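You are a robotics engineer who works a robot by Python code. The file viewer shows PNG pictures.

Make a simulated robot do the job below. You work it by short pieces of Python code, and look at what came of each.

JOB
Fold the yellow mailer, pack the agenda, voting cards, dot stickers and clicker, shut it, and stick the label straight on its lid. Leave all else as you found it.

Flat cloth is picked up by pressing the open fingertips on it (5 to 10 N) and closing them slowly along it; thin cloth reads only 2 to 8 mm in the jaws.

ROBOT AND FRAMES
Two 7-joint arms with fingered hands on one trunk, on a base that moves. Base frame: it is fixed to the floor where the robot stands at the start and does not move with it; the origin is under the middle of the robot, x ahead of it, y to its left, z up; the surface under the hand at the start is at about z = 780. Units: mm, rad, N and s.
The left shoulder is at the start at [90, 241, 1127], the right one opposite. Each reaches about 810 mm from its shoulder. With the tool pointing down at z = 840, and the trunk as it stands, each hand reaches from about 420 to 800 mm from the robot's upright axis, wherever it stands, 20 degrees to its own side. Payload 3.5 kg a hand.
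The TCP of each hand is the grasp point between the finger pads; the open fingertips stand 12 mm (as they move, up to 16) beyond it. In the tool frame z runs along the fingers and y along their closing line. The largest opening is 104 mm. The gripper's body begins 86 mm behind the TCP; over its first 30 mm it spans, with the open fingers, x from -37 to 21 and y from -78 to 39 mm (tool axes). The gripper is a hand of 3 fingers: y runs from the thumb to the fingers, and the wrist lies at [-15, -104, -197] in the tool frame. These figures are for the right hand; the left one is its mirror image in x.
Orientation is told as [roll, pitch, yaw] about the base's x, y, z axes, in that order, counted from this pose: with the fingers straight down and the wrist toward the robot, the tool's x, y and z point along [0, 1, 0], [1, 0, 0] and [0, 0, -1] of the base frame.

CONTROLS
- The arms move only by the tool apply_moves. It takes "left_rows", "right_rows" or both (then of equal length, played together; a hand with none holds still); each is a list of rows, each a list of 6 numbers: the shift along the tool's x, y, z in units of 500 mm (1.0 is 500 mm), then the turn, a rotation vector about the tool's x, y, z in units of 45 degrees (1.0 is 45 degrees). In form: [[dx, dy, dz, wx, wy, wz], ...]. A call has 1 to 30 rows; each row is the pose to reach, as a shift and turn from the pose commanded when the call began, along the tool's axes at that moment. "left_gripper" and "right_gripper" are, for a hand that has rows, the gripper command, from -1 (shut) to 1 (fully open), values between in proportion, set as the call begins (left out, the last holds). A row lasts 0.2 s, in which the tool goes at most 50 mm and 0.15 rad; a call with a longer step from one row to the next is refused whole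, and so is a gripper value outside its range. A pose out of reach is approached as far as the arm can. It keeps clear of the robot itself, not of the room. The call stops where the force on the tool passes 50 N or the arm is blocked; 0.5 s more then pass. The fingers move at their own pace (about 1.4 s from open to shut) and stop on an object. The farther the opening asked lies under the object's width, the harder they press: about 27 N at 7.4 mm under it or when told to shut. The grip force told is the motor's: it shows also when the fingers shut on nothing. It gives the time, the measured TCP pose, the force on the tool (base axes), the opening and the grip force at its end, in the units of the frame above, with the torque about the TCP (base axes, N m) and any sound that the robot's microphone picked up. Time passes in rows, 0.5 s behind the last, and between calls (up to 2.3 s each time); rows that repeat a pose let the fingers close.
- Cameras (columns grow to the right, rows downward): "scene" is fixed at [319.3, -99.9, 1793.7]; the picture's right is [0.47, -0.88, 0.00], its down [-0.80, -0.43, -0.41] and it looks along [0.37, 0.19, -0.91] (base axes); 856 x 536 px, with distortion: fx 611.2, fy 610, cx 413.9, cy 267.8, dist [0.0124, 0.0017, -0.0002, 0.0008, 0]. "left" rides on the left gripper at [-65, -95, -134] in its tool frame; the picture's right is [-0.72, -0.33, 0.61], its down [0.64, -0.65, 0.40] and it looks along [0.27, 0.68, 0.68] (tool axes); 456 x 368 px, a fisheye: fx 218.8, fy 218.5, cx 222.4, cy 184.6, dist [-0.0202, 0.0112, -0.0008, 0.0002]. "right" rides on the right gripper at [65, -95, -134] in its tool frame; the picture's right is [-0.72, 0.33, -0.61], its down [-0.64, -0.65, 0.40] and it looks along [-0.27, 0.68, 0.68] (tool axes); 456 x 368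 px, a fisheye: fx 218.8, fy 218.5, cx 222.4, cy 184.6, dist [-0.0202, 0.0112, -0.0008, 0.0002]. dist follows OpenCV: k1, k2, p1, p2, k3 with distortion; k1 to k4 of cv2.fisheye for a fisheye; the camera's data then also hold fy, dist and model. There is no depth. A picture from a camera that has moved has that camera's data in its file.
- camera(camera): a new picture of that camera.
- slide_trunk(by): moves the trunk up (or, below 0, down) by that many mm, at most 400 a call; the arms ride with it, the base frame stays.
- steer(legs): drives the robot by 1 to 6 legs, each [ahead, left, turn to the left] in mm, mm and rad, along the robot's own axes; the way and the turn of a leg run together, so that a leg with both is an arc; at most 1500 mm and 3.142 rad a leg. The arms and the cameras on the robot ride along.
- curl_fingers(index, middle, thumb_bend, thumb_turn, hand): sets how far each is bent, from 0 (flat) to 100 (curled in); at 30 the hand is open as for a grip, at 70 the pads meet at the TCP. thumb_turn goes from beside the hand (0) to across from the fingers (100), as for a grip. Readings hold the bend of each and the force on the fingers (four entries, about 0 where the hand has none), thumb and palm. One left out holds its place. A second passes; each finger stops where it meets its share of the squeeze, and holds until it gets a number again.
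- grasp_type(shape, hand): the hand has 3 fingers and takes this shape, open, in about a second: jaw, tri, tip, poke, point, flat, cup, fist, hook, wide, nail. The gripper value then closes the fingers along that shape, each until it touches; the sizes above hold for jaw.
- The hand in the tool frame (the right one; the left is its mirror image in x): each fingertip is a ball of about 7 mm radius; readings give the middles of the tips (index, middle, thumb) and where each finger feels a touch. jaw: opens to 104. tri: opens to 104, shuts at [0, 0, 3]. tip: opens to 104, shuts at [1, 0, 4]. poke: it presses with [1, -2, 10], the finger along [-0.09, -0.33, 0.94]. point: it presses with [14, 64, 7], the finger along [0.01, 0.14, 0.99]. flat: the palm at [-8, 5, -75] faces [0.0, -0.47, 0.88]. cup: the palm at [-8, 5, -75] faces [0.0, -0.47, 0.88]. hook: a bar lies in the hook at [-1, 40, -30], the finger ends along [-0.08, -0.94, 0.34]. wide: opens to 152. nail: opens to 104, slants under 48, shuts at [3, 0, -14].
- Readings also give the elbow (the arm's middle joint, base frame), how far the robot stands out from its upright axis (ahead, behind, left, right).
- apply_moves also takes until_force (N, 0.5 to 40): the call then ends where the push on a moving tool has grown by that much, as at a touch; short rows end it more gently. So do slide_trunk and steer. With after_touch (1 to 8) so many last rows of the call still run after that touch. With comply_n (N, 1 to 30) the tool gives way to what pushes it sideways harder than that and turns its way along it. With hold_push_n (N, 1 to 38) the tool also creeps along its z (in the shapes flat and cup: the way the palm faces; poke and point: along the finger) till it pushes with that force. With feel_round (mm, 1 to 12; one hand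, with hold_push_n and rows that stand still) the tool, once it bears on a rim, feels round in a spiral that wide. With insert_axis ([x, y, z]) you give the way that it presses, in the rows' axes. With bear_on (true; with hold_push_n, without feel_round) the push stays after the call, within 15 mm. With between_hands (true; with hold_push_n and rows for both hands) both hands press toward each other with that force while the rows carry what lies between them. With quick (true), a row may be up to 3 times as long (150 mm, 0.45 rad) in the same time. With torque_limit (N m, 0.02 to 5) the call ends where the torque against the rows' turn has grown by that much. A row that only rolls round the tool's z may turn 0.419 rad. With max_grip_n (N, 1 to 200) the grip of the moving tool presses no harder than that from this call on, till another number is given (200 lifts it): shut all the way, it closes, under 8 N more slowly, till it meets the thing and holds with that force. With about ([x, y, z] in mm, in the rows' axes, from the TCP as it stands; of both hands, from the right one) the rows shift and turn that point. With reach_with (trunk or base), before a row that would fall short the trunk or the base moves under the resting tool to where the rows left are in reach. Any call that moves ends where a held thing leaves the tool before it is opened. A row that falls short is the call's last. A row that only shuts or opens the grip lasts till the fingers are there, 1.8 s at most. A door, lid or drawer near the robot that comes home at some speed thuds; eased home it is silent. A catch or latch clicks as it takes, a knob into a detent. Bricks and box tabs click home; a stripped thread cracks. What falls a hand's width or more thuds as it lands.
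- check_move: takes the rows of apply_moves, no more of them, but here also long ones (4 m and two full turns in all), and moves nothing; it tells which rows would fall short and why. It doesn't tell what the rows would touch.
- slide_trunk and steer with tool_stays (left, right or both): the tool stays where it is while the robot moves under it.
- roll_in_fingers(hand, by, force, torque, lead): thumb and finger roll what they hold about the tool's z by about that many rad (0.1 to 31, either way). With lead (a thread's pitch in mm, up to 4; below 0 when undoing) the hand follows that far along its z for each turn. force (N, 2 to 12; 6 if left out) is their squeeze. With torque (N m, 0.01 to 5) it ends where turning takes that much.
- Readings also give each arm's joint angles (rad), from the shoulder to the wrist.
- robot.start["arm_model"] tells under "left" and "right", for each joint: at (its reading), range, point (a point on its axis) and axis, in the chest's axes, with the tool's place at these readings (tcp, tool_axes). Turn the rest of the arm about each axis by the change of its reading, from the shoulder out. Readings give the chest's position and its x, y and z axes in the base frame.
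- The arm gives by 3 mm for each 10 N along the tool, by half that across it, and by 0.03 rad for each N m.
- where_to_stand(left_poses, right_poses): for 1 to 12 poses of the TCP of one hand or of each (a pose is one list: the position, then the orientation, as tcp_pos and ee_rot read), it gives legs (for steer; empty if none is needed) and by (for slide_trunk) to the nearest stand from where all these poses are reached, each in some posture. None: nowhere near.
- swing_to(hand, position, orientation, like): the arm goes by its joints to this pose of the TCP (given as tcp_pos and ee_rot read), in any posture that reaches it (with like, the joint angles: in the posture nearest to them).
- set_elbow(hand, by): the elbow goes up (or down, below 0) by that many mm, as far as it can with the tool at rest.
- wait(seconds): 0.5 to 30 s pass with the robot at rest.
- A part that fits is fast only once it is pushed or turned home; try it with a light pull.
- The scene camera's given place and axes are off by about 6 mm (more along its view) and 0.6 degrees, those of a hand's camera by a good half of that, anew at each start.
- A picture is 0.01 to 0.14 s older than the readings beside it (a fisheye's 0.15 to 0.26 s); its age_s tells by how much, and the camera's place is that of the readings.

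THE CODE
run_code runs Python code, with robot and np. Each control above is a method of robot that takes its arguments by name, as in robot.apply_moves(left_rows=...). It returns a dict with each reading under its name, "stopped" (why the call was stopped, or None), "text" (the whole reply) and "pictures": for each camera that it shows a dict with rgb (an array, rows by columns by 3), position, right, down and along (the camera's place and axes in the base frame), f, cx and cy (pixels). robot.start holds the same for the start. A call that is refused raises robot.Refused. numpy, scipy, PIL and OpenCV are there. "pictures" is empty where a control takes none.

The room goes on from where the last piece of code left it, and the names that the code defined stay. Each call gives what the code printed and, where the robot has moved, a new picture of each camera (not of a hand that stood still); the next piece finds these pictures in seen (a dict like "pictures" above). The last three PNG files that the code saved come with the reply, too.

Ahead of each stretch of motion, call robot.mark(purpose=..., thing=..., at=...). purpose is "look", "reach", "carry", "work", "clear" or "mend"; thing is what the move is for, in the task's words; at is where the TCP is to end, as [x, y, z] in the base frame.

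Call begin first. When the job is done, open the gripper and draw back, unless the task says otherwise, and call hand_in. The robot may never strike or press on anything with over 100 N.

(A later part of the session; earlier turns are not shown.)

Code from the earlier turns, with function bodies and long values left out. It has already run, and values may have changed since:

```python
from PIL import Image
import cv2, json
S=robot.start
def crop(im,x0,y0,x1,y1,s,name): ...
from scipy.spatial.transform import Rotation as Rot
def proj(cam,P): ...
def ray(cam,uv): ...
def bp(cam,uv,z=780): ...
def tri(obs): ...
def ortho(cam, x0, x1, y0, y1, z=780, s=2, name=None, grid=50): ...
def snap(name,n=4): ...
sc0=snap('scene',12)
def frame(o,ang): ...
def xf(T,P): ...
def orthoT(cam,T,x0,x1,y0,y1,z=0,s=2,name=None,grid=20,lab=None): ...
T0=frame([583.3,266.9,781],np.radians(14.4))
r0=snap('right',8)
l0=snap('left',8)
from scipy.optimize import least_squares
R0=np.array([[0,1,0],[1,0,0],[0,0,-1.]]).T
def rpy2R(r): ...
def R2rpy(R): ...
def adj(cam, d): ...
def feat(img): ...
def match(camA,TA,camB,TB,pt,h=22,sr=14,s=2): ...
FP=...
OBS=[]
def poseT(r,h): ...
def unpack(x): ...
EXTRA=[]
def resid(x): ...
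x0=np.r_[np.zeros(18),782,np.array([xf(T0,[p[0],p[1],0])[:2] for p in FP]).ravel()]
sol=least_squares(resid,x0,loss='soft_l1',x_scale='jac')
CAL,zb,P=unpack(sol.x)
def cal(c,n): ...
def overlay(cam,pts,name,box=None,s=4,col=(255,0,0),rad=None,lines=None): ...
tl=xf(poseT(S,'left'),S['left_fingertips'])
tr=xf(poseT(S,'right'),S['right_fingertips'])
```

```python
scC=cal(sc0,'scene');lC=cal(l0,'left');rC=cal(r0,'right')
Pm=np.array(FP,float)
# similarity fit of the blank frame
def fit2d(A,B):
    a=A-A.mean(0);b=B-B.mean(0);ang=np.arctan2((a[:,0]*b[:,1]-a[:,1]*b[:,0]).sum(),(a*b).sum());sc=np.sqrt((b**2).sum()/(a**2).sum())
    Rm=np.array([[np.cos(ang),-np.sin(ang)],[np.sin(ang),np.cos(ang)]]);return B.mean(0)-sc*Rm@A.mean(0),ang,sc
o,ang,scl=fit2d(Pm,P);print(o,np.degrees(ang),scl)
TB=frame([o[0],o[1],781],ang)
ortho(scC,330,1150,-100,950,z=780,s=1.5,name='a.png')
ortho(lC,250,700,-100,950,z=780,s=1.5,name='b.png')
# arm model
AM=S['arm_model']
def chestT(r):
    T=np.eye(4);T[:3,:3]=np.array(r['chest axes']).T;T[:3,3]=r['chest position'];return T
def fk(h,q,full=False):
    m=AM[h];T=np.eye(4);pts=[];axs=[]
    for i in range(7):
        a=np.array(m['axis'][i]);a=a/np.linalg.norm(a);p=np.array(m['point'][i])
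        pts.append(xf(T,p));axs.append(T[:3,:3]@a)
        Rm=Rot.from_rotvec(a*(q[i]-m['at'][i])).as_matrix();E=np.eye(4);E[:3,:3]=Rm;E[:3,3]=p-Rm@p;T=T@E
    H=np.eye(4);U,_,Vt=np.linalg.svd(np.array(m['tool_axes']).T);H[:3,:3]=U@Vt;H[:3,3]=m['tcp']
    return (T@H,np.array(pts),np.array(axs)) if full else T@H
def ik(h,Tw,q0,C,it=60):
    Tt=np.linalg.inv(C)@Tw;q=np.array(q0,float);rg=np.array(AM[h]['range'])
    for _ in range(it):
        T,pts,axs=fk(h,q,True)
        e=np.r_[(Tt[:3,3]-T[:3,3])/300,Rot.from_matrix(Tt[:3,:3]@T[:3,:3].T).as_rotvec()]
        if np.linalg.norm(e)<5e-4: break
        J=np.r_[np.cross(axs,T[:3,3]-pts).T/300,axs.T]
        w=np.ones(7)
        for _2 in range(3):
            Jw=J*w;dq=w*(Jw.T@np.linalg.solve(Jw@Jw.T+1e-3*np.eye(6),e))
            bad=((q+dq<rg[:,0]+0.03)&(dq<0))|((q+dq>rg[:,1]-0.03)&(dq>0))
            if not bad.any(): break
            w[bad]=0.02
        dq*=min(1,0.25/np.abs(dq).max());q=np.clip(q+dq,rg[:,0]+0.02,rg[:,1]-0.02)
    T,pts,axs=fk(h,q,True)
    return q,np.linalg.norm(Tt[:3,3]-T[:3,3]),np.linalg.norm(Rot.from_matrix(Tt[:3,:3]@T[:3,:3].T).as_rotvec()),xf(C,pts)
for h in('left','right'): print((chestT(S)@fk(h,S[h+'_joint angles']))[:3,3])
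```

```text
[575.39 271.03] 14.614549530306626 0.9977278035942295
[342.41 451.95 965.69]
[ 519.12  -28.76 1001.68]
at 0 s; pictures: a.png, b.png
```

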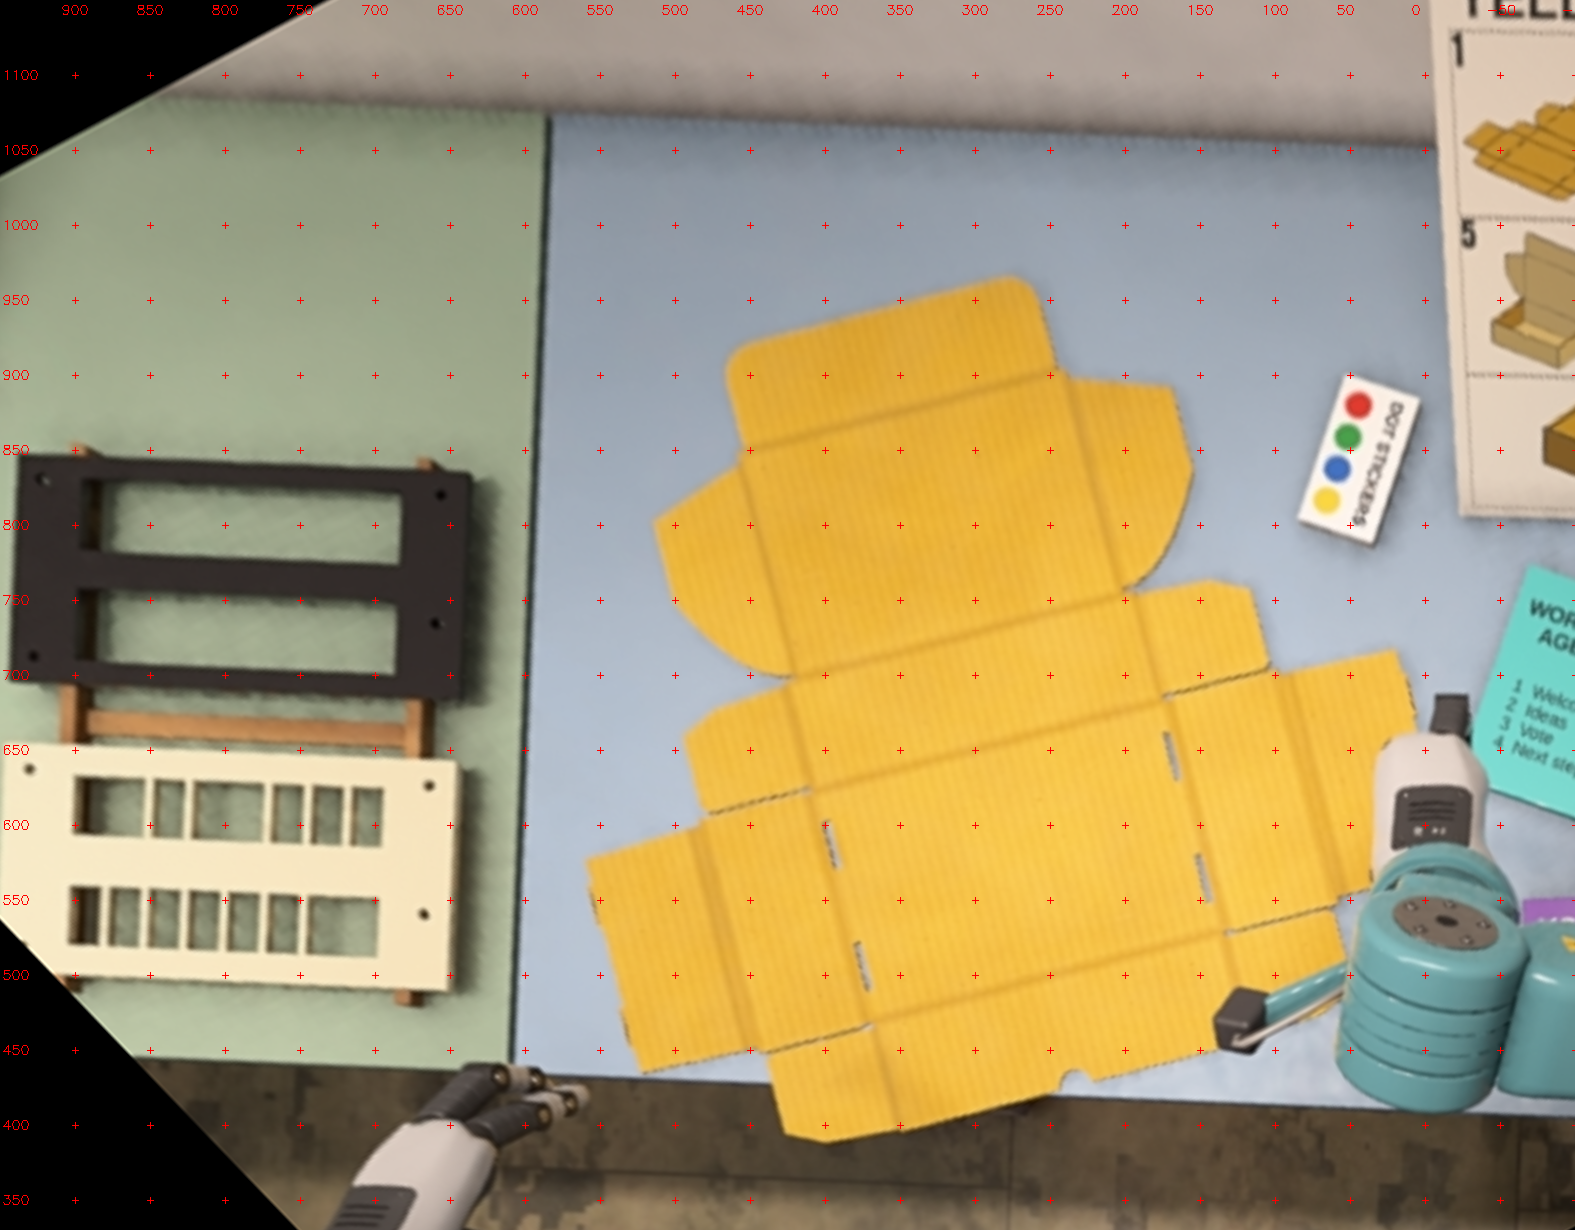

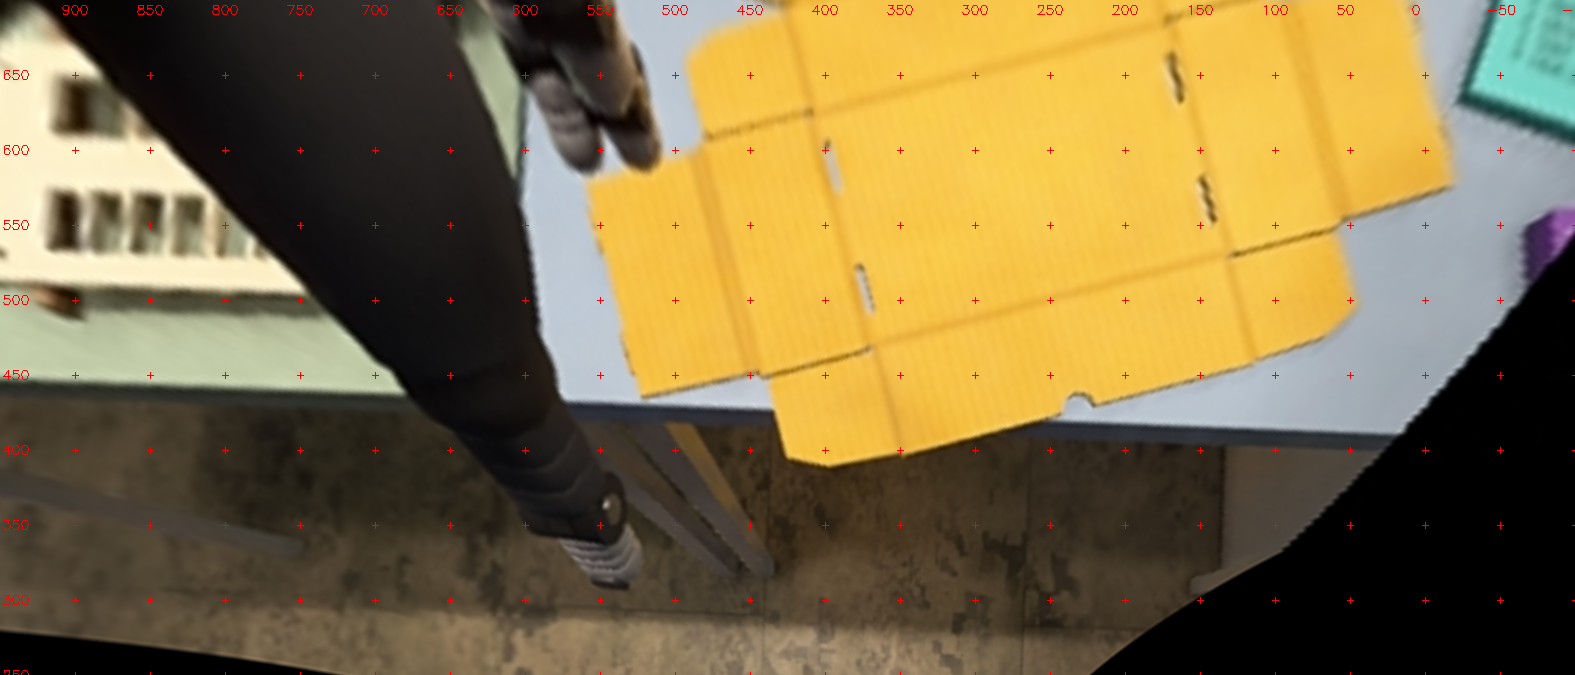

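```python
def Rz(a): return Rot.from_euler('z',a,degrees=True).as_matrix()
def Ry(a): return Rot.from_euler('y',a,degrees=True).as_matrix()
def Rx(a): return Rot.from_euler('x',a,degrees=True).as_matrix()
def ori(yaw=0,pitch=0,roll=0):
    # pitch>0: fingers swing forward/up (wrist goes down); yaw>0: fingers point to the left
    return Rz(yaw)@Ry(-pitch)@Rx(roll)@R0
def pose(F,p,R,tip=(0,0,0)):
    T=np.eye(4);T[:3,:3]=R;T[:3,3]=np.asarray(p,float)-R@np.asarray(tip,float);return F@T
def p6(T): return [float(v) for v in T[:3,3]]+[float(v) for v in R2rpy(T[:3,:3])]
def rel(T0_,T):
    D=np.linalg.inv(T0_)@T
    return [float(v) for v in np.r_[D[:3,3]/500,Rot.from_matrix(D[:3,:3]).as_rotvec()/(np.pi/4)]]
EDGE=lambda y:410.7+0.039*y
TN=frame([EDGE(270)+46,270,781],np.radians(-2.23))
FLAT=np.array([0,106,-19.])
Lp={'front0':pose(TN,[-142,60,-18],ori(-30),FLAT),'front1':pose(TN,[-45,60,55],ori(-30),FLAT),
    'wing0':pose(TN,[195,130,10],ori(-70,15),FLAT),'wing1':pose(TN,[30,130,110],ori(-75,5),FLAT),
    'bear0':pose(TN,[92,180,40],ori(-90,0),FLAT),'side0':pose(TN,[-66,250,-15],ori(-55,0),FLAT),'side1':pose(TN,[0,70,85],ori(-90,0),FLAT),
    'side2':pose(TN,[0,120,25],ori(-90,0))}
Rp={'drag0':pose(TB,[60,-40,10],ori(0)),'drag1':pose(TN,[60,-40,10],ori(0)),'see':pose(TN,[-10,-40,10],ori(0))}
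for k,T in Lp.items():
    r=robot.where_to_stand(left_poses=[p6(T)]);print(k,T[:3,3],r['text'])
r=robot.where_to_stand(left_poses=[p6(T) for T in Lp.values()],right_poses=[p6(T) for T in Rp.values()]);print(r)
```

```text
front0 [238.01 392.01 744.  ] legs: []
by: 0.0
front1 [334.93 388.24 817.  ] legs: []
by: 0.0
wing0 [637.39 485.13 745.21] legs: [[150.0, 75.0, 0.0]]
by: -100.0
wing1 [479.29 500.1  862.83] legs: [[75.0, 75.0, 0.0]]
by: 0.0
bear0 [570.29 552.2  802.  ] legs: [[150.0, 150.0, 0.0]]
by: 0.0
side0 [353.63 611.51 747.  ] legs: [[75.0, 75.0, 0.0]]
by: 0.0
side1 [474.08 445.87 847.  ] legs: [[75.0, 0.0, 0.0]]
by: 0.0
side2 [471.9  389.91 806.  ] legs: []
by: -100.0
{'stopped': None, 'text': 'legs: [[225.0, 225.0, 0.0], [0.0, 0.0, -0.262]]\nby: 200.0', 'legs': [[225.0, 225.0, 0.0], [0.0, 0.0, -0.262]], 'by': 200.0, 'pictures': {}}
at 0 s; pictures: scene
```

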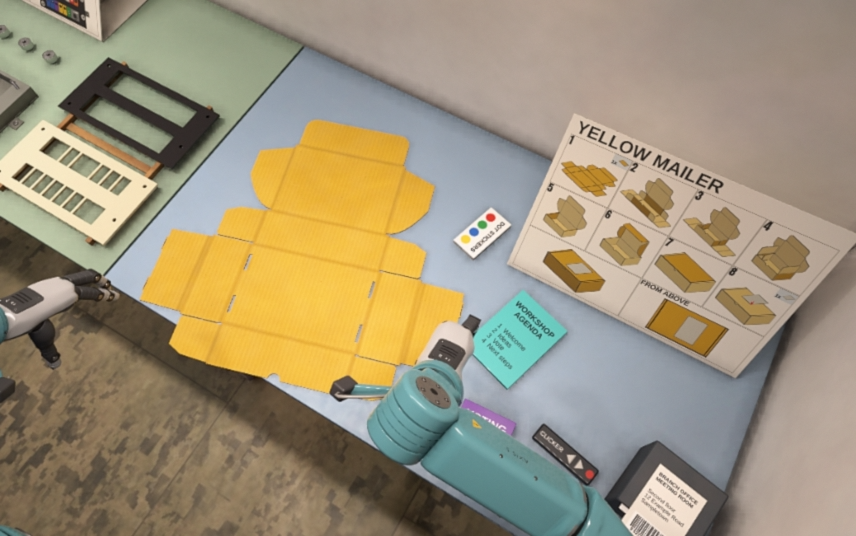

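```python
def standT(s): return frame([s[0],s[1],0],s[2])
ST=S
def emul(T,s,dz=0):
    E=standT(ST['robot x, y, heading'])@np.linalg.inv(standT(s))@T;E=E.copy();E[2,3]-=dz;return E
def chk(h,Ts,s=None,dz=0,T0_=None):
    Tc=poseT(ST,h) if T0_ is None else T0_
    rows=[rel(Tc,emul(T,s,dz) if s is not None else T) for T in Ts]
    return robot.check_move(**{h+'_rows':rows})
for s in [(-80,230,-0.04),(-20,230,-0.04),(60,230,-0.04),(60,160,-0.04)]:
    print('stand',s)
    for h,D in(('left',Lp),('right',Rp)):
        for k,T in D.items():
            q,ep,er,pts=ik(h,emul(T,s),S[h+'_joint angles'],chestT(S))
            print('  ',k,q,round(ep),round(er,2),'|',chk(h,[T],s)['text'][:170].replace('\n',' '))
```

```text
ertips at the last pose, as now bent (base frame): [[535.0, 125.0, 803.0], [552.0, 124.0, 802.0], [541.0, 242.0, 804.0]]
   drag0 [ 1.51 -0.24 -1.57  0.35  1.13 -0.73  0.48] 16 0.03 | right hand would fall short: row 1 (row 1: the arm is stretched; short by 24.0 mm and 0.017 rad; the last pose is in reach with the trunk moved by -150.0 mm; with reach_w
   drag1 [ 1.34  0.09 -1.42  1.3   0.52 -1.33  1.26] 0 0.0 | every row is in reach right fingertips at the last pose, as now bent (base frame): [[660.0, 29.0, 789.0], [661.0, 12.0, 788.0], [543.0, 22.0, 790.0]]
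   see [ 1.29  0.17 -1.47  1.63  0.47 -1.51  1.43] 0 0.0 | every row is in reach right fingertips at the last pose, as now bent (base frame): [[590.0, 28.0, 789.0], [591.0, 11.0, 788.0], [473.0, 22.0, 790.0]]
stand (-20, 230, -0.04)
   front0 [-0.59  0.19 -0.07  2.49  0.33 -1.12 -0.37] 41 0.04 | left hand would fall short: row 1 (row 1: joint 4 at its end (1 is at the shoulder); short by 311.0 mm and 0.436 rad; the last pose is in reach with the trunk moved by 50
   front1 [ 0.24  0.8  -0.46  2.49  0.58 -1.41  0.43] 30 0.05 | left hand would fall short: row 1 (row 1: joint 4 at its end (1 is at the shoulder); short by 249.0 mm and 0.401 rad; the last pose is in reach with the trunk moved by 50
   wing0 [ 1.23  0.39 -0.43  0.3   1.51 -1.33 -1.72] 6 0.01 | left hand would fall short: row 1 (row 1: the arm is stretched; short by 7.0 mm and 0.017 rad; the last pose is in reach with the trunk moved by -100.0 mm; with reach_wit
   wing1 [ 0.71  0.94 -0.34  1.72  1.64 -1.44 -0.91] 0 0.0 | every row is in reach left fingertips at the last pose, as now bent (base frame): [[494.0, 233.0, 865.0], [510.0, 237.0, 864.0], [469.0, 347.0, 856.0]]
   bear0 [ 1.17  0.63 -0.58  0.81  1.47 -1.66 -1.6 ] 0 0.0 | every row is in reach left fingertips at the last pose, as now bent (base frame): [[567.0, 288.0, 799.0], [584.0, 287.0, 798.0], [573.0, 405.0, 800.0]]
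   side0 [-0.2   0.74  0.44  1.93  1.37 -1.39 -1.03] 0 0.0 | every row is in reach left fingertips at the last pose, as now bent (base frame): [[383.0, 346.0, 744.0], [397.0, 355.0, 743.0], [321.0, 445.0, 745.0]]
   side1 [ 0.87  0.79 -0.53  1.7   1.56 -1.56 -0.99] 0 0.0 | every row is in reach left fingertips at the last pose, as now bent (base frame): [[475.0, 178.0, 844.0], [492.0, 177.0, 843.0], [481.0, 295.0, 845.0]]
   side2 [ 0.83  0.66 -0.61  1.7   1.42 -1.48 -0.94] 0 0.0 | every row is in reach left fingertips at the last pose, as now bent (base frame): [[475.0, 122.0, 803.0], [492.0, 121.0, 802.0], [481.0, 239.0, 804.0]]
   drag0 [ 1.39 -0.04 -1.37  0.89  0.72 -0.98  0.75] 0 0.0 | every row is in reach right fingertips at the last pose, as now bent (base frame): [[713.0, 67.0, 789.0], [719.0, 51.0, 788.0], [602.0, 27.0, 790.0]]
   drag1 [ 1.3   0.17 -1.46  1.59  0.47 -1.48  1.4 ] 0 0.0 | every row is in reach right fingertips at the last pose, as now bent (base frame): [[600.0, 26.0, 789.0], [601.0, 9.0, 788.0], [483.0, 20.0, 790.0]]
   see [ 1.26  0.21 -1.53  1.85  0.43 -1.65  1.56] 0 0.0 | every row is in reach right fingertips at the last pose, as now bent (base frame): [[530.0, 26.0, 789.0], [531.0, 9.0, 788.0], [413.0, 20.0, 790.0]]
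stand (60, 230, -0.04)
   front0 [-1.03 -0.31  0.13  2.49  0.69 -0.92 -1.17] 53 0.04 | left hand would fall short: row 1 (row 1: joint 4 at its end (1 is at the shoulder); short by 347.0 mm and 0.436 rad; the last pose is in reach with the trunk moved by 50
   front1 [-0.14  0.7  -0.28  2.49  0.49 -1.32  0.23] 87 0.13 | left hand would fall short: row 1 (row 1: joint 4 at its end (1 is at the shoulder); short by 275.0 mm and 0.436 rad; the last pose is in reach with the trunk moved by 10
   wing0 [ 0.75  0.61 -0.32  1.13  1.56 -1.31 -1.34] 0 0.0 | every row is in reach left fingertips at the last pose, as now bent (base frame): [[577.0, 223.0, 757.0], [593.0, 228.0, 756.0], [544.0, 332.0, 728.0]]
   wing1 [ 0.3   1.03 -0.01  2.05  1.66 -1.39 -0.83] 0 0.0 | every row is in reach left fingertips at the last pose, as now bent (base frame): [[414.0, 230.0, 865.0], [430.0, 233.0, 864.0], [389.0, 344.0, 856.0]]
   bear0 [ 0.81  0.85 -0.42  1.38  1.58 -1.62 -1.37] 0 0.0 | every row is in reach left fingertips at the last pose, as now bent (base frame): [[487.0, 285.0, 799.0], [504.0, 284.0, 798.0], [493.0, 402.0, 800.0]]
   side0 [-0.42  0.52  0.69  2.11  1.36 -1.51 -1.14] 0 0.0 | every row is in reach left fingertips at the last pose, as now bent (base frame): [[303.0, 343.0, 744.0], [317.0, 352.0, 743.0], [241.0, 442.0, 745.0]]
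   side1 [ 0.6   0.93 -0.37  2.05  1.58 -1.5  -0.86] 0 0.0 | every row is in reach left fingertips at the last pose, as now bent (base frame): [[395.0, 175.0, 844.0], [412.0, 174.0, 843.0], [401.0, 292.0, 845.0]]
   side2 [ 0.59  0.77 -0.49  2.05  1.39 -1.46 -0.79] 0 0.0 | every row is in reach left fingertips at the last pose, as now bent (base frame): [[395.0, 119.0, 803.0], [412.0, 118.0, 802.0], [401.0, 236.0, 804.0]]
   drag0 [ 1.33  0.15 -1.43  1.41  0.58 -1.2   1.04] 0 0.0 | every row is in reach right fingertips at the last pose, as now bent (base frame): [[633.0, 64.0, 789.0], [639.0, 48.0, 788.0], [523.0, 24.0, 790.0]]
   drag1 [ 1.25  0.22 -1.53  1.89  0.42 -1.68  1.58] 0 0.0 | every row is in reach right fingertips at the last pose, as now bent (base frame): [[520.0, 23.0, 789.0], [521.0, 6.0, 788.0], [403.0, 17.0, 790.0]]
   see [ 1.22  0.2  -1.62  2.09  0.38 -1.85  1.74] 0 0.0 | every row is in reach right fingertips at the last pose, as now bent (base frame): [[450.0, 23.0, 789.0], [451.0, 6.0, 788.0], [333.0, 17.0, 790.0]]
stand (60, 160, -0.04)
   front0 [-0.9  -0.22  0.51  2.49  1.01 -1.15 -1.18] 38 0.05 | left hand would fall short: row 1 (row 1: joint 4 at its end (1 is at the shoulder); short by 296.0 mm and 0.419 rad; the last pose is in reach with the trunk moved by 50
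   front1 [-0.47  0.49  0.38  2.49  0.94 -1.31 -0.3 ] 67 0.12 | left hand would fall short: row 1 (row 1: joint 4 at its end (1 is at the shoulder); short by 213.0 mm and 0.401 rad; the last pose is in reach with the trunk moved by 10
   wing0 [ 0.83  0.65 -0.26  0.9   1.59 -1.44 -1.53] 0 0.0 | every row is in reach left fingertips at the last pose, as now bent (base frame): [[574.0, 293.0, 757.0], [590.0, 298.0, 756.0], [541.0, 402.0, 728.0]]
   wing1 [ 0.17  1.05  0.19  1.89  1.75 -1.51 -1.04] 0 0.0 | every row is in reach left fingertips at the last pose, as now bent (base frame): [[411.0, 300.0, 865.0], [428.0, 303.0, 864.0], [387.0, 414.0, 856.0]]
   bear0 [ 0.85  0.9  -0.38  1.17  1.59 -1.71 -1.58] 0 0.0 | every row is in reach left fingertips at the last pose, as now bent (base frame): [[485.0, 355.0, 799.0], [502.0, 354.0, 798.0], [491.0, 472.0, 800.0]]
   side0 [-0.38  0.6   0.8   1.88  1.45 -1.59 -1.31] 0 0.0 | every row is in reach left fingertips at the last pose, as now bent (base frame): [[300.0, 413.0, 744.0], [315.0, 422.0, 743.0], [238.0, 512.0, 745.0]]
   side1 [ 0.45  1.05 -0.19  1.95  1.7  -1.53 -1.06] 0 0.0 | every row is in reach left fingertips at the last pose, as now bent (base frame): [[393.0, 245.0, 844.0], [410.0, 244.0, 843.0], [399.0, 362.0, 845.0]]
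   side2 [ 0.46  0.9  -0.31  1.99  1.52 -1.48 -0.98] 0 0.0 | every row is in reach left fingertips at the last pose, as now bent (base frame): [[393.0, 189.0, 803.0], [410.0, 188.0, 802.0], [399.0, 306.0, 804.0]]
   drag0 [ 1.35 -0.08 -1.46  1.17  0.58 -1.18  1.06] 0 0.0 | every row is in reach right fingertips at the last pose, as now bent (base frame): [[630.0, 134.0, 789.0], [636.0, 118.0, 788.0], [520.0, 94.0, 790.0]]
   drag1 [ 1.28 -0.01 -1.57  1.67  0.44 -1.67  1.61] 0 0.0 | every row is in reach right fingertips at the last pose, as now bent (base frame): [[517.0, 93.0, 789.0], [518.0, 76.0, 788.0], [400.0, 87.0, 790.0]]
   see [ 1.24 -0.04 -1.64  1.86  0.42 -1.84  1.77] 0 0.0 | every row is in reach right fingertips at the last pose, as now bent (base frame): [[447.0, 93.0, 789.0], [448.0, 76.0, 788.0], [330.0, 87.0, 790.0]]
at 0 s; pictures: scene
```

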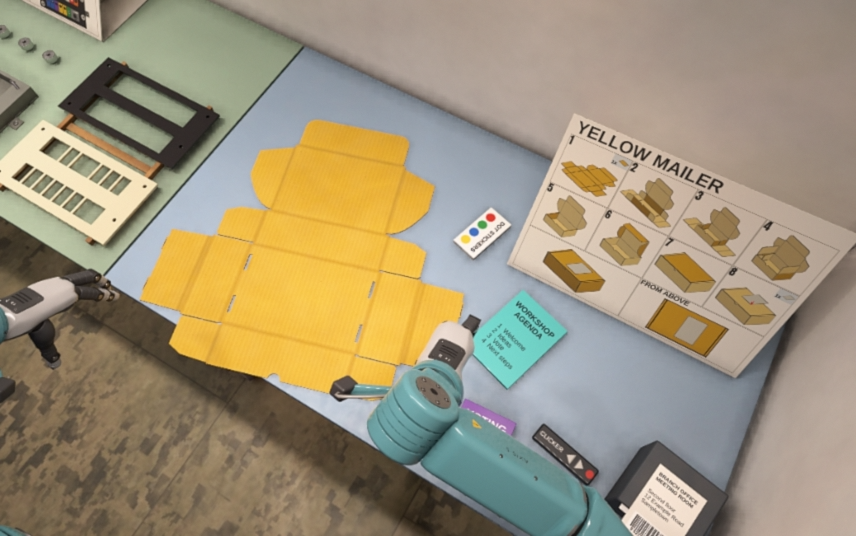

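```python
from scipy.spatial.transform import Slerp
from scipy.ndimage import gaussian_filter1d
def dist(A,B): return np.linalg.norm(A[:3,3]-B[:3,3]),np.linalg.norm(Rot.from_matrix(A[:3,:3].T@B[:3,:3]).as_rotvec())
def dense(Ts,v=40,w=0.13,smooth=0.5):
    cost=[max(dist(a,b)[0]/v,dist(a,b)[1]/w,1e-3) for a,b in zip(Ts[:-1],Ts[1:])]
    t=np.r_[0,np.cumsum(cost)];N=max(int(t[-1]*20),20);s=np.linspace(0,t[-1],N+1)
    P=np.stack([np.interp(s,t,[T[i,3] for T in Ts]) for i in range(3)],1)
    Q=Slerp(t,Rot.from_matrix(np.array([T[:3,:3] for T in Ts])))(s).as_quat()
    for i in range(1,len(Q)):
        if Q[i]@Q[i-1]<0:Q[i]*=-1
    if smooth>0 and len(Ts)>2:
        X=np.c_[P,Q];sg=smooth/(s[1]-s[0]);k=min(int(4*sg)+1,N)
        Xp=np.r_[2*X[0]-X[k:0:-1],X,2*X[-1]-X[-2:-k-2:-1]]
        X=gaussian_filter1d(Xp,sg,axis=0,mode='nearest')[k:k+N+1];X[0]=np.r_[P[0],Q[0]];X[-1]=np.r_[P[-1],Q[-1]];P,Q=X[:,:3],X[:,3:]
    return P,Q,t[-1]
def sample(D,n,ease=True):
    P,Q,_=D;a=np.arange(1,n+1)/n
    if ease and n>3:
        vel=np.minimum(1,np.minimum(np.arange(n)+1,n-np.arange(n))/2.0+0.0);a=np.cumsum(vel)/vel.sum()
    out=[]
    for f in a*(len(P)-1):
        i=min(int(f),len(P)-2);g=f-i;T=np.eye(4);T[:3,3]=P[i]*(1-g)+P[i+1]*g;T[:3,:3]=Rot.from_quat(Q[i]*(1-g)+Q[i+1]*g).as_matrix();out.append(T)
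    return out
CMD={h:poseT(S,h) for h in('left','right')}
def show(r,hs=('left','right')):
    print('t',r.get('t'),'stopped:',r.get('stopped'),'sound:',[l for l in r['text'].split('\n') if 'sound' in l or 'heard' in l])
    for h in hs:
        if h+'_tcp_pos' in r: print(' ',h,np.array(r[h+'_tcp_pos']),np.degrees(r[h+'_ee_rot']),'F',r[h+'_contact_force'],'open',r[h+'_opening'],'g',r[h+'_grasp_force'],'ff',r[h+'_finger forces'],'q',np.array(r[h+'_joint angles']))
def upd(r,sync=()):
    global ST
    if 'left_tcp_pos' in r: ST=r
    for h in sync: CMD[h]=poseT(ST,h)
    return r
def plan(left=None,right=None,v=40,w=0.13,smooth=0.5,ease=True,hold=0):
    D={h:dense([CMD[h]]+list(Ts),v,w,smooth) for h,Ts in(('left',left),('right',right)) if Ts is not None}
    n=max(int(np.ceil(max(d[2] for d in D.values())))+(1 if ease else 0),1)
    return {h:(lambda s:s+[s[-1]]*hold)(sample(d,n,ease)) for h,d in D.items()}
def run(PL,verbose=True,**kw):
    n=len(next(iter(PL.values())));nc=int(np.ceil(n/30));sz=int(np.ceil(n/nc))
    for i in range(0,n,sz):
        a={h+'_rows':[rel(CMD[h],T) for T in Ts[i:i+sz]] for h,Ts in PL.items()}
        r=robot.apply_moves(**a,**kw);upd(r)
        for h,Ts in PL.items():
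            Tl=Ts[i:i+sz][-1];e=dist(Tl,poseT(r,h))
            if r['stopped'] or 'hold_push_n' in kw or e[0]>6 or e[1]>0.06:
                CMD[h]=poseT(r,h)
                if not r['stopped'] and 'hold_push_n' not in kw: print('!! off by',h,e)
            else: CMD[h]=Tl
        if r['stopped']: break
    if verbose: show(r,PL.keys())
    return r
def check(PL):
    for h,Ts in PL.items():
        st=max(1,int(np.ceil(len(Ts)/30)));Tq=Ts[::-1][::st][::-1]
        print(h,len(Ts),robot.check_move(**{h+'_rows':[rel(CMD[h],T) for T in Tq]})['text'].split('fingertips at')[0])
def iktrack(h,Ts,s=None,q=None,dz=0):
    q=ST[h+'_joint angles'] if q is None else q
    for T in Ts:
        q,ep,er,pts=ik(h,emul(T,s,dz) if s is not None else T,q,chestT(ST));print('   ',q,round(ep),round(er,2),'elbow',pts[3].round(),'wrist',pts[5].round())
def frontpose(th,F,yaw=-58,r=58,vv=65,pitch=0):
    a=np.radians(th);p=[-80-r*np.cos(a)-8*np.sin(a),vv,r*np.sin(a)-8*np.cos(a)]
    return pose(F,p,ori(yaw,pitch),FLAT)
for s in[(10,265,-0.039),(-20,265,-0.039),(10,240,-0.039)]:
  for yaw in(-55,-65):
    Ts=[frontpose(t,TN,yaw,pitch=p) for t,p in((-15,18),(30,12),(60,6),(90,0),(125,0))]
    print(s,yaw);iktrack('left',Ts,s);print(chk('left',Ts,s)['text'][:260])
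```

```text
(10, 265, -0.039) -55
    [-0.55  0.09  0.21  2.31  1.1  -1.16 -1.24] 0 0.0 elbow [-92. 275. 887.] wrist [185. 306. 863.]
    [-0.5   0.18  0.21  2.49  0.98 -1.3  -0.95] 12 0.02 elbow [-80. 299. 882.] wrist [198. 302. 921.]
    [-0.28  0.35  0.13  2.49  0.94 -1.45 -0.65] 33 0.06 elbow [-15. 347. 863.] wrist [246. 301. 954.]
    [ 0.01  0.51 -0.04  2.49  0.91 -1.61 -0.33] 28 0.06 elbow [ 70. 386. 862.] wrist [289. 281. 999.]
    [ 0.09  0.51 -0.09  2.49  0.87 -1.61 -0.3 ] 5 0.01 elbow [ 89. 385. 861.] wrist [ 297.  271. 1009.]
left hand would fall short: row 1, 2, 3, 4, 5 (row 1: joint 4 at its end (1 is at the shoulder); short by 308.0 mm and 0.785 rad; another posture of the arm reaches the last pose; with reach_with the robot looks for a place from which the rows are in reach)
le
(10, 265, -0.039) -65
    [-0.41  0.24  0.19  2.23  1.2  -1.26 -1.26] 0 0.0 elbow [-55. 316. 871.] wrist [225. 326. 863.]
    [-0.38  0.3   0.2   2.46  1.09 -1.4  -0.96] 0 0.0 elbow [-42. 335. 871.] wrist [230. 315. 934.]
    [-0.18  0.41  0.14  2.49  1.05 -1.55 -0.71] 10 0.02 elbow [ 15. 364. 860.] wrist [264. 307. 975.]
    [ 0.07  0.48  0.01  2.49  1.02 -1.7  -0.49] 6 0.01 elbow [ 83. 381. 858.] wrist [ 296.  288. 1014.]
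    [ 0.16  0.47 -0.04  2.4   1.   -1.7  -0.51] 0 0.0 elbow [110. 377. 857.] wrist [ 324.  285. 1011.]
left hand would fall short: row 1, 3, 4 (row 1: joint 4 at its end (1 is at the shoulder); short by 266.0 mm and 0.803 rad; another posture of the arm reaches the last pose; with reach_with the robot looks for a place from which the rows are in reach)
left fin
(-20, 265, -0.039) -55
    [-0.45  0.2   0.15  2.26  1.08 -1.11 -1.13] 0 0.0 elbow [-65. 304. 874.] wrist [215. 307. 863.]
    [-0.4   0.26  0.15  2.49  0.94 -1.3  -0.82] 0 0.0 elbow [-50. 322. 870.] wrist [222. 297. 934.]
    [-0.17  0.37  0.08  2.49  0.9  -1.49 -0.57] 16 0.03 elbow [ 16. 352. 855.] wrist [264. 293. 970.]
    [ 0.09  0.44 -0.04  2.49  0.87 -1.68 -0.34] 9 0.02 elbow [ 89. 369. 852.] wrist [ 298.  274. 1012.]
    [ 0.17  0.43 -0.08  2.42  0.85 -1.67 -0.36] 0 0.0 elbow [112. 365. 851.] wrist [ 321.  271. 1011.]
left hand would fall short: row 1, 3, 4 (row 1: joint 4 at its end (1 is at the shoulder); short by 293.0 mm and 0.75 rad; another posture of the arm reaches the last pose; with reach_with the robot looks for a place from which the rows are in reach)
left fing
(-20, 265, -0.039) -65
    [-0.31  0.32  0.13  2.17  1.21 -1.22 -1.18] 0 0.0 elbow [-25. 339. 864.] wrist [255. 327. 863.]
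    [-0.27  0.39  0.14  2.39  1.1  -1.36 -0.88] 0 0.0 elbow [ -8. 359. 866.] wrist [260. 316. 934.]
    [-0.08  0.45  0.08  2.46  1.05 -1.54 -0.65] 0 0.0 elbow [ 44. 375. 859.] wrist [284. 302. 983.]
    [ 0.16  0.49 -0.03  2.42  1.02 -1.7  -0.48] 0 0.0 elbow [109. 382. 860.] wrist [ 319.  287. 1017.]
    [ 0.27  0.48 -0.08  2.29  1.01 -1.68 -0.52] 0 0.0 elbow [137. 377. 860.] wrist [ 354.  287. 1011.]
every row is in reach
left fingertips at the last pose, as now bent (base frame): [[404.0, 131.0, 811.0], [420.0, 137.0, 810.0], [360.0, 239.0, 812.0]]
(10, 240, -0.039) -55
    [-0.54  0.1   0.3   2.28  1.18 -1.21 -1.29] 0 0.0 elbow [-90. 279. 886.] wrist [184. 331. 863.]
    [-0.52  0.19  0.31  2.49  1.07 -1.33 -0.99] 6 0.01 elbow [-82. 306. 886.] wrist [194. 325. 927.]
    [-0.33  0.37  0.25  2.49  1.04 -1.45 -0.7 ] 27 0.06 elbow [-25. 356. 871.] wrist [239. 327. 959.]
    [-0.06  0.54  0.09  2.49  1.01 -1.59 -0.4 ] 25 0.06 elbow [ 53. 399. 871.] wrist [ 283.  308. 1001.]
    [ 0.03  0.54  0.03  2.49  0.95 -1.59 -0.36] 2 0.0 elbow [ 74. 397. 867.] wrist [ 293.  295. 1010.]
left hand would fall short: row 1, 3, 4, 5 (row 1: joint 4 at its end (1 is at the shoulder); short by 284.0 mm and 0.75 rad; another posture of the arm reaches the last pose; with reach_with the robot looks for a place from which the rows are in reach)
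left f
(10, 240, -0.039) -65
    [-0.41  0.24  0.27  2.2   1.27 -1.31 -1.3 ] 0 0.0 elbow [-54. 321. 873.] wrist [224. 351. 863.]
    [-0.39  0.32  0.3   2.43  1.18 -1.43 -1.02] 0 0.0 elbow [-45. 343. 875.] wrist [229. 340. 934.]
    [-0.22  0.43  0.24  2.49  1.13 -1.56 -0.76] 4 0.01 elbow [  4. 372. 867.] wrist [257. 329. 979.]
    [ 0.01  0.51  0.12  2.49  1.09 -1.7  -0.55] 2 0.0 elbow [ 69. 392. 865.] wrist [ 291.  311. 1016.]
    [ 0.13  0.51  0.05  2.38  1.07 -1.69 -0.56] 0 0.0 elbow [100. 389. 863.] wrist [ 323.  310. 1011.]
every row is in reach
left fingertips at the last pose, as now bent (base frame): [[373.0, 155.0, 811.0], [389.0, 161.0, 810.0], [329.0, 263.0, 812.0]]
at 0 s; pictures: scene
```

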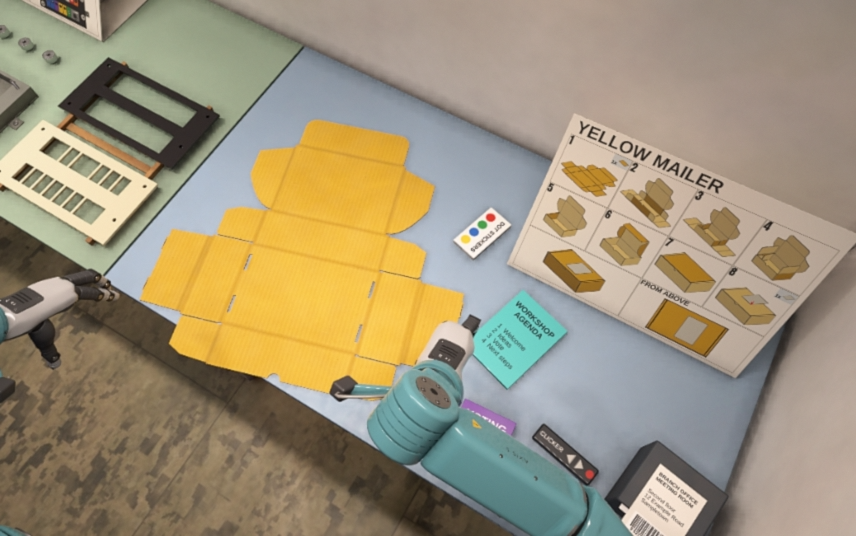

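```python
TN=frame([EDGE(278)+46,278,781],np.radians(-2.23))
robot.mark(purpose='reach',thing='yellow mailer',at=[float(v) for v in pose(TB,[60,-40,10],ori(0))[:3,3]])
r=upd(robot.steer(legs=[[-6,262,-0.039]]),('left','right'));show(r);print(r['robot x, y, heading'],r['chest position'])
Th=pose(TB,[60,-40,11+14],ori(0))
PL=plan(right=[pose(TB,[40,-42,70],ori(-3)),Th]);check(PL)
```

```text
t 2.2 stopped: None sound: []
  left [359.  698.1 966.1] [-0.06 -0.06 -2.23] F [-0.7, -0.9, 1.2] open 103.4 g 0.0 ff [0.0, 0.0, 0.0, 0.1, 0.0, 0.0] q [-0.18  0.9   1.03  2.37  1.28 -1.75  0.19]
  right [ 517.   211.  1001.6] [ 0.06  0.   -2.29] F [-0.2, -0.7, -0.6] open 103.6 g 0.0 ff [0.0, 0.0, 0.0, 0.0, 0.1, 0.0] q [ 1.61  0.29 -1.16  1.89  0.86 -1.88  1.32]
[0.0, 257.4, -0.039] [69.8, 257.6, 1130.6]
right 7 every row is in reach
right
at 2 s; pictures: scene, right, left
```

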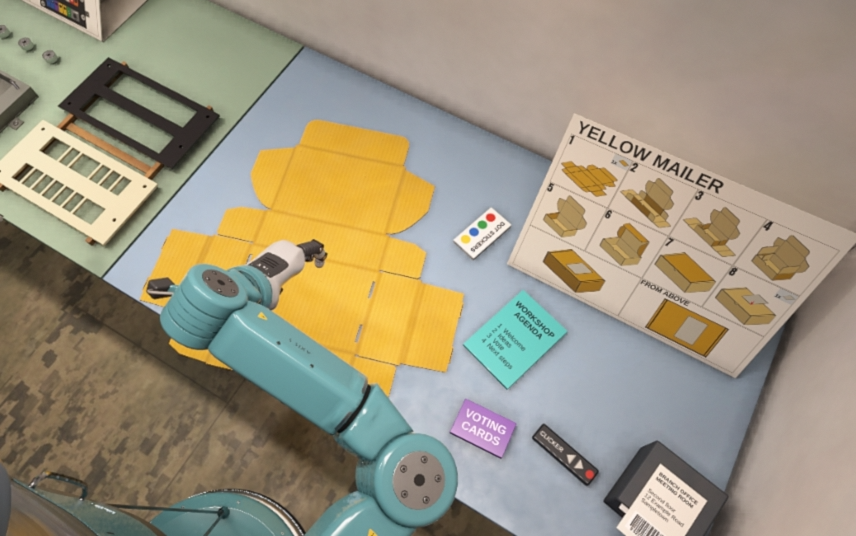

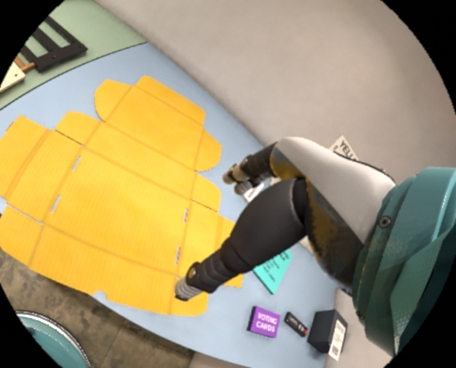

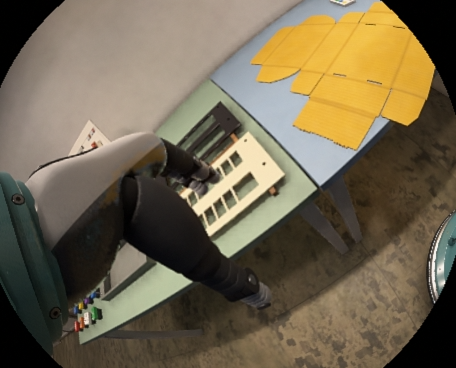

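```python
sc1=snap('scene',8);r1=snap('right',6);l1=snap('left',6)
for k,p in enumerate(FP):
    for n,c in(('left',l1),('right',r1)):
        q,sc=match(sc0,T0,cal(c,n),TB,p,sr=8)
        ok=q is not None and sc>0.93 and np.linalg.norm(q-p)<5
        print(p,n,None if q is None else q-p,round(float(sc),2),ok)
        if ok: OBS.append((n,c,proj(cal(c,n),xf(TB,[q[0],q[1],0])),k))
robot.mark(purpose='reach',thing='yellow mailer',at=[float(v) for v in pose(TB,[60,-40,10],ori(0))[:3,3]])
r=run(PL)
r=run(plan(right=[pose(TB,[60,-40,2],ori(0))],v=4,ease=False),until_force=3)
print(r['text'])
```

```text
(42, 117) left [-1.1   4.32] 0.82 False
(42, 117) right [0.21 0.28] 0.99 True
(-42, 117) left [1.15 3.48] 0.89 False
(-42, 117) right [0.59 0.18] 0.99 True
(42, -117) left None 0.0 False
(42, -117) right [1.02 1.59] 0.99 True
(-42, -117) left None 0.0 False
(-42, -117) right [1.21 1.05] 0.98 True
(-148, 0) left [-6.34  2.13] 0.6 False
(-148, 0) right [1.51 0.3 ] 1.0 True
(80, 197) left [0.41 4.2 ] 0.98 True
(80, 197) right [-0.13  0.2 ] 1.0 True
(80, -197) left [0.07 7.48] 0.97 False
(80, -197) right [-0.75  2.42] 0.99 True
(145, 188) left [0.03 2.9 ] 1.0 True
(145, 188) right [-0.19 -0.02] 1.0 True
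(145, -188) left [0.55 5.76] 0.97 False
(145, -188) right [-0.17  2.23] 0.99 True
(158, 128) left [-0.11  7.37] 0.98 False
(158, 128) right [-0.48  1.18] 0.99 True
(158, -128) left None 0.0 False
(158, -128) right [-0.45  2.35] 0.99 True
(283, 178) left [-1.92  3.81] 0.99 True
(283, 178) right [-1.1  0.3] 0.99 True
(283, -178) left [-0.81  7.31] 0.95 False
(283, -178) right [-0.17  2.52] 0.99 True
(375, 100) left [-4.96  5.6 ] 0.99 False
(375, 100) right [-1.43  0.7 ] 0.99 True
(375, -100) left None 0.0 False
(375, -100) right [-0.42  2.18] 0.98 True
(308, 113) left [-2.44  7.21] 0.99 False
(308, 113) right [-1.25  1.04] 0.99 True
(308, -113) left None 0.0 False
(308, -113) right [-1.52  2.72] 0.99 True
(74, -279) left [2.21 5.91] 0.96 False
(74, -279) right None 0.0 False
(-145, 188) left [0.75 1.16] 0.94 True
(-145, 188) right None 0.0 False
t 4.0 stopped: None sound: []
  right [644.3 246.4 806.1] [-0.4   0.11 14.67] F [-0.5, 0.4, 0.0] open 103.7 g 0.2 ff [0.1, 0.0, 0.1, 0.1, 0.0, 0.0] q [ 1.4   0.12 -1.39  1.13  0.73 -1.07  0.81]
t 5.5 stopped: stopped in row 5 (right hand): the force on the tool changed by as much as was asked; the commanded pose now lies on the row's line, as far along as the tool got sound: []
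  right [643.3 246.8 794.9] [-0.34  0.06 14.55] F [0.0, -1.2, 0.8] open 103.7 g 0.0 ff [0.0, 1.2, 0.0, 0.0, 0.0, 0.1] q [ 1.38  0.12 -1.39  1.12  0.7  -1.04  0.82]
t: 5.5
left_tcp_pos: [358.7, 698.4, 966.2]
left_ee_rot: [-0.001, -0.001, -0.039]
left_contact_force: [0.7, 0.0, 0.1]
left_ft_torque: [0.01, 0.0, 0.0]
left_opening: 103.4
left_grasp_force: 0.1
left_shape: jaw
left_bend: [30.0, 30.0, 30.0, 97.0]
left_finger forces: [0.0, 0.0, 0.0, 0.0, 0.1, 0.0]
left_fingertips: [[-5.8, 58.0, 2.8], [10.7, 58.6, 3.9], [0.1, -59.4, 1.8]]
left_joint angles: [-0.178, 0.899, 1.035, 2.367, 1.276, -1.745, 0.188]
left_elbow: [60.1, 749.5, 966.4]
right_tcp_pos: [643.3, 246.8, 794.9]
right_ee_rot: [-0.006, 0.001, 0.254]
right_contact_force: [0.0, -1.2, 0.8]
right_ft_torque: [0.01, -0.09, -0.02]
right_opening: 103.7
right_grasp_force: 0.0
right_shape: jaw
right_bend: [30.0, 30.0, 30.0, 97.0]
right_finger forces: [0.0, 1.2, 0.0, 0.0, 0.0, 0.1]
right_fingertips: [[6.2, 57.3, 3.3], [-10.8, 59.3, 3.3], [0.5, -59.9, 1.5]]
right_touch: [-, [-6.9, 62.4, 10.8], -]
right_joint angles: [1.379, 0.115, -1.391, 1.122, 0.703, -1.044, 0.824]
right_elbow: [362.5, -0.9, 1015.1]
right joints allow a turn about the tool's z of: [1.047, -1.047]
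trunk travel left (down, up): [-225.0, 529.0]
robot x, y, heading: [1.1, 259.1, -0.04]
stands out: [722.0, 240.0, 560.0, 317.0]
chest position: [69.5, 257.9, 1130.7]
chest axes: [[0.98, -0.0394, -0.195], [0.0402, 0.9992, 0.0], [0.1949, -0.0079, 0.9808]]
stopped in row 5 (right hand): the force on the tool changed by as much as was asked; the commanded pose now lies on the row's line, as far along as the tool got
at 6 s; pictures: scene, right
```

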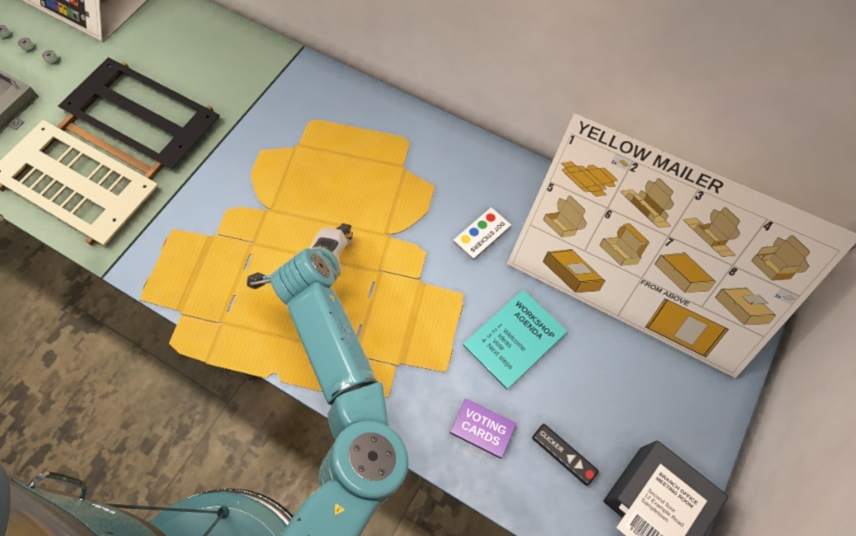

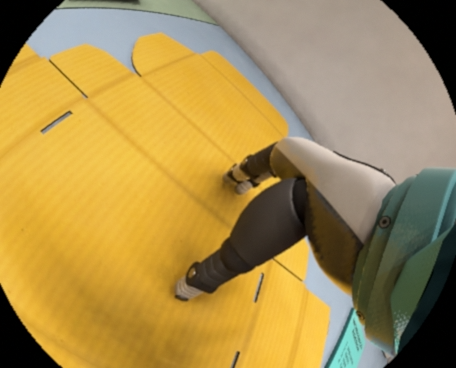

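```python
r2=snap('right',6)
for k,p in enumerate(FP):
    for n,c in(('right',r2),):
        if k not in (0,3,2,5,7,9,11,15): continue
        q,sc=match(sc0,T0,cal(c,n),TB,p,sr=8,h=18)
        ok=q is not None and sc>0.93 and np.linalg.norm(q-p)<7
        print(p,n,None if q is None else q-p,round(float(sc),2),ok)
        if ok: OBS.append((n,c,proj(cal(c,n),xf(TB,[q[0],q[1],0])),k))
def resid(x):
    D,z,P=unpack(x); r=[];memo={}
    for n,c,uv,k in OBS:
        if id(c) not in memo: memo[id(c)]=adj(c,D[n])
        sg=0.35 if n=='scene' else 0.35+219*0.7/np.linalg.norm(np.array([P[k,0],P[k,1],z])-c['position'])
        r+=list((proj(memo[id(c)],[P[k,0],P[k,1],z])-uv)/sg)
    for n,c,uv,p,sg in EXTRA: r+=list((proj(adj(c,D[n]),p)-uv)/sg)
    r+=list(D['scene'][:3]/np.array([4,4,7]))+list(D['scene'][3:]/0.007)
    for n in('left','right'): r+=list(D[n][:3]/np.array([2.5,2.5,4]))+list(D[n][3:]/0.004)
    r.append((z-783.8)/0.7)
    return np.array(r)
# fingertips seen in the hand cameras (picked on the overlays) as anchors
EXTRA=[('left',l0,proj(lC,tl[i]),tl[i],1.2) for i in range(3)]+[('right',r0,proj(rC,tr[i]),tr[i],1.2) for i in range(3)]+[('scene',sc0,proj(scC,tl[i]),tl[i],1.2) for i in (0,2)]
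sol=least_squares(resid,sol.x,loss='soft_l1',x_scale='jac')
CAL,zb,P=unpack(sol.x)
for k in CAL: print(k,CAL[k][:3],np.degrees(CAL[k][3:]))
print(zb,np.std(sol.fun))
o,ang,scl=fit2d(Pm,P);print(o,np.degrees(ang),scl)
TB=frame([o[0],o[1],zb],ang)
for nm,c,uvs in(('scene',cal(sc0,'scene'),None),):
    old=scC
    print([ (bp(c,proj(old,[EDGE(y),y,780]),782)) for y in(0,600)])
orthoT(cal(r2,'right'),TB,-100,300,-200,250,s=3,name='a.png')
```

```text
(42, 117) right [-0.25  0.1 ] 0.96 True
(42, -117) right [-0.84 -1.66] 0.9 False
(-42, -117) right [-1.51 -1.75] 0.2 False
(80, 197) right [0.45 1.53] 0.99 True
(145, 188) right [0.93 0.8 ] 1.0 True
(158, 128) right [0.44 2.18] 0.99 True
(283, 178) right [1.07 0.87] 0.99 True
(308, 113) right [-0.07  0.08] 0.99 True
scene [-0.56  3.1   0.  ] [ 0.01 -0.37 -0.18]
left [ 0.1  -0.25  5.49] [-0.15 -0.23 -0.04]
right [ 2.67  0.45 -5.45] [0.02 0.13 0.07]
781.0039884990706 0.5208773040529194
[576.18 271.85] 14.641362265847778 1.0000612150869728
[array([411.13,   0.06, 782.  ]), array([434.4 , 600.14, 782.  ])]
at 6 s; pictures: a.png
```

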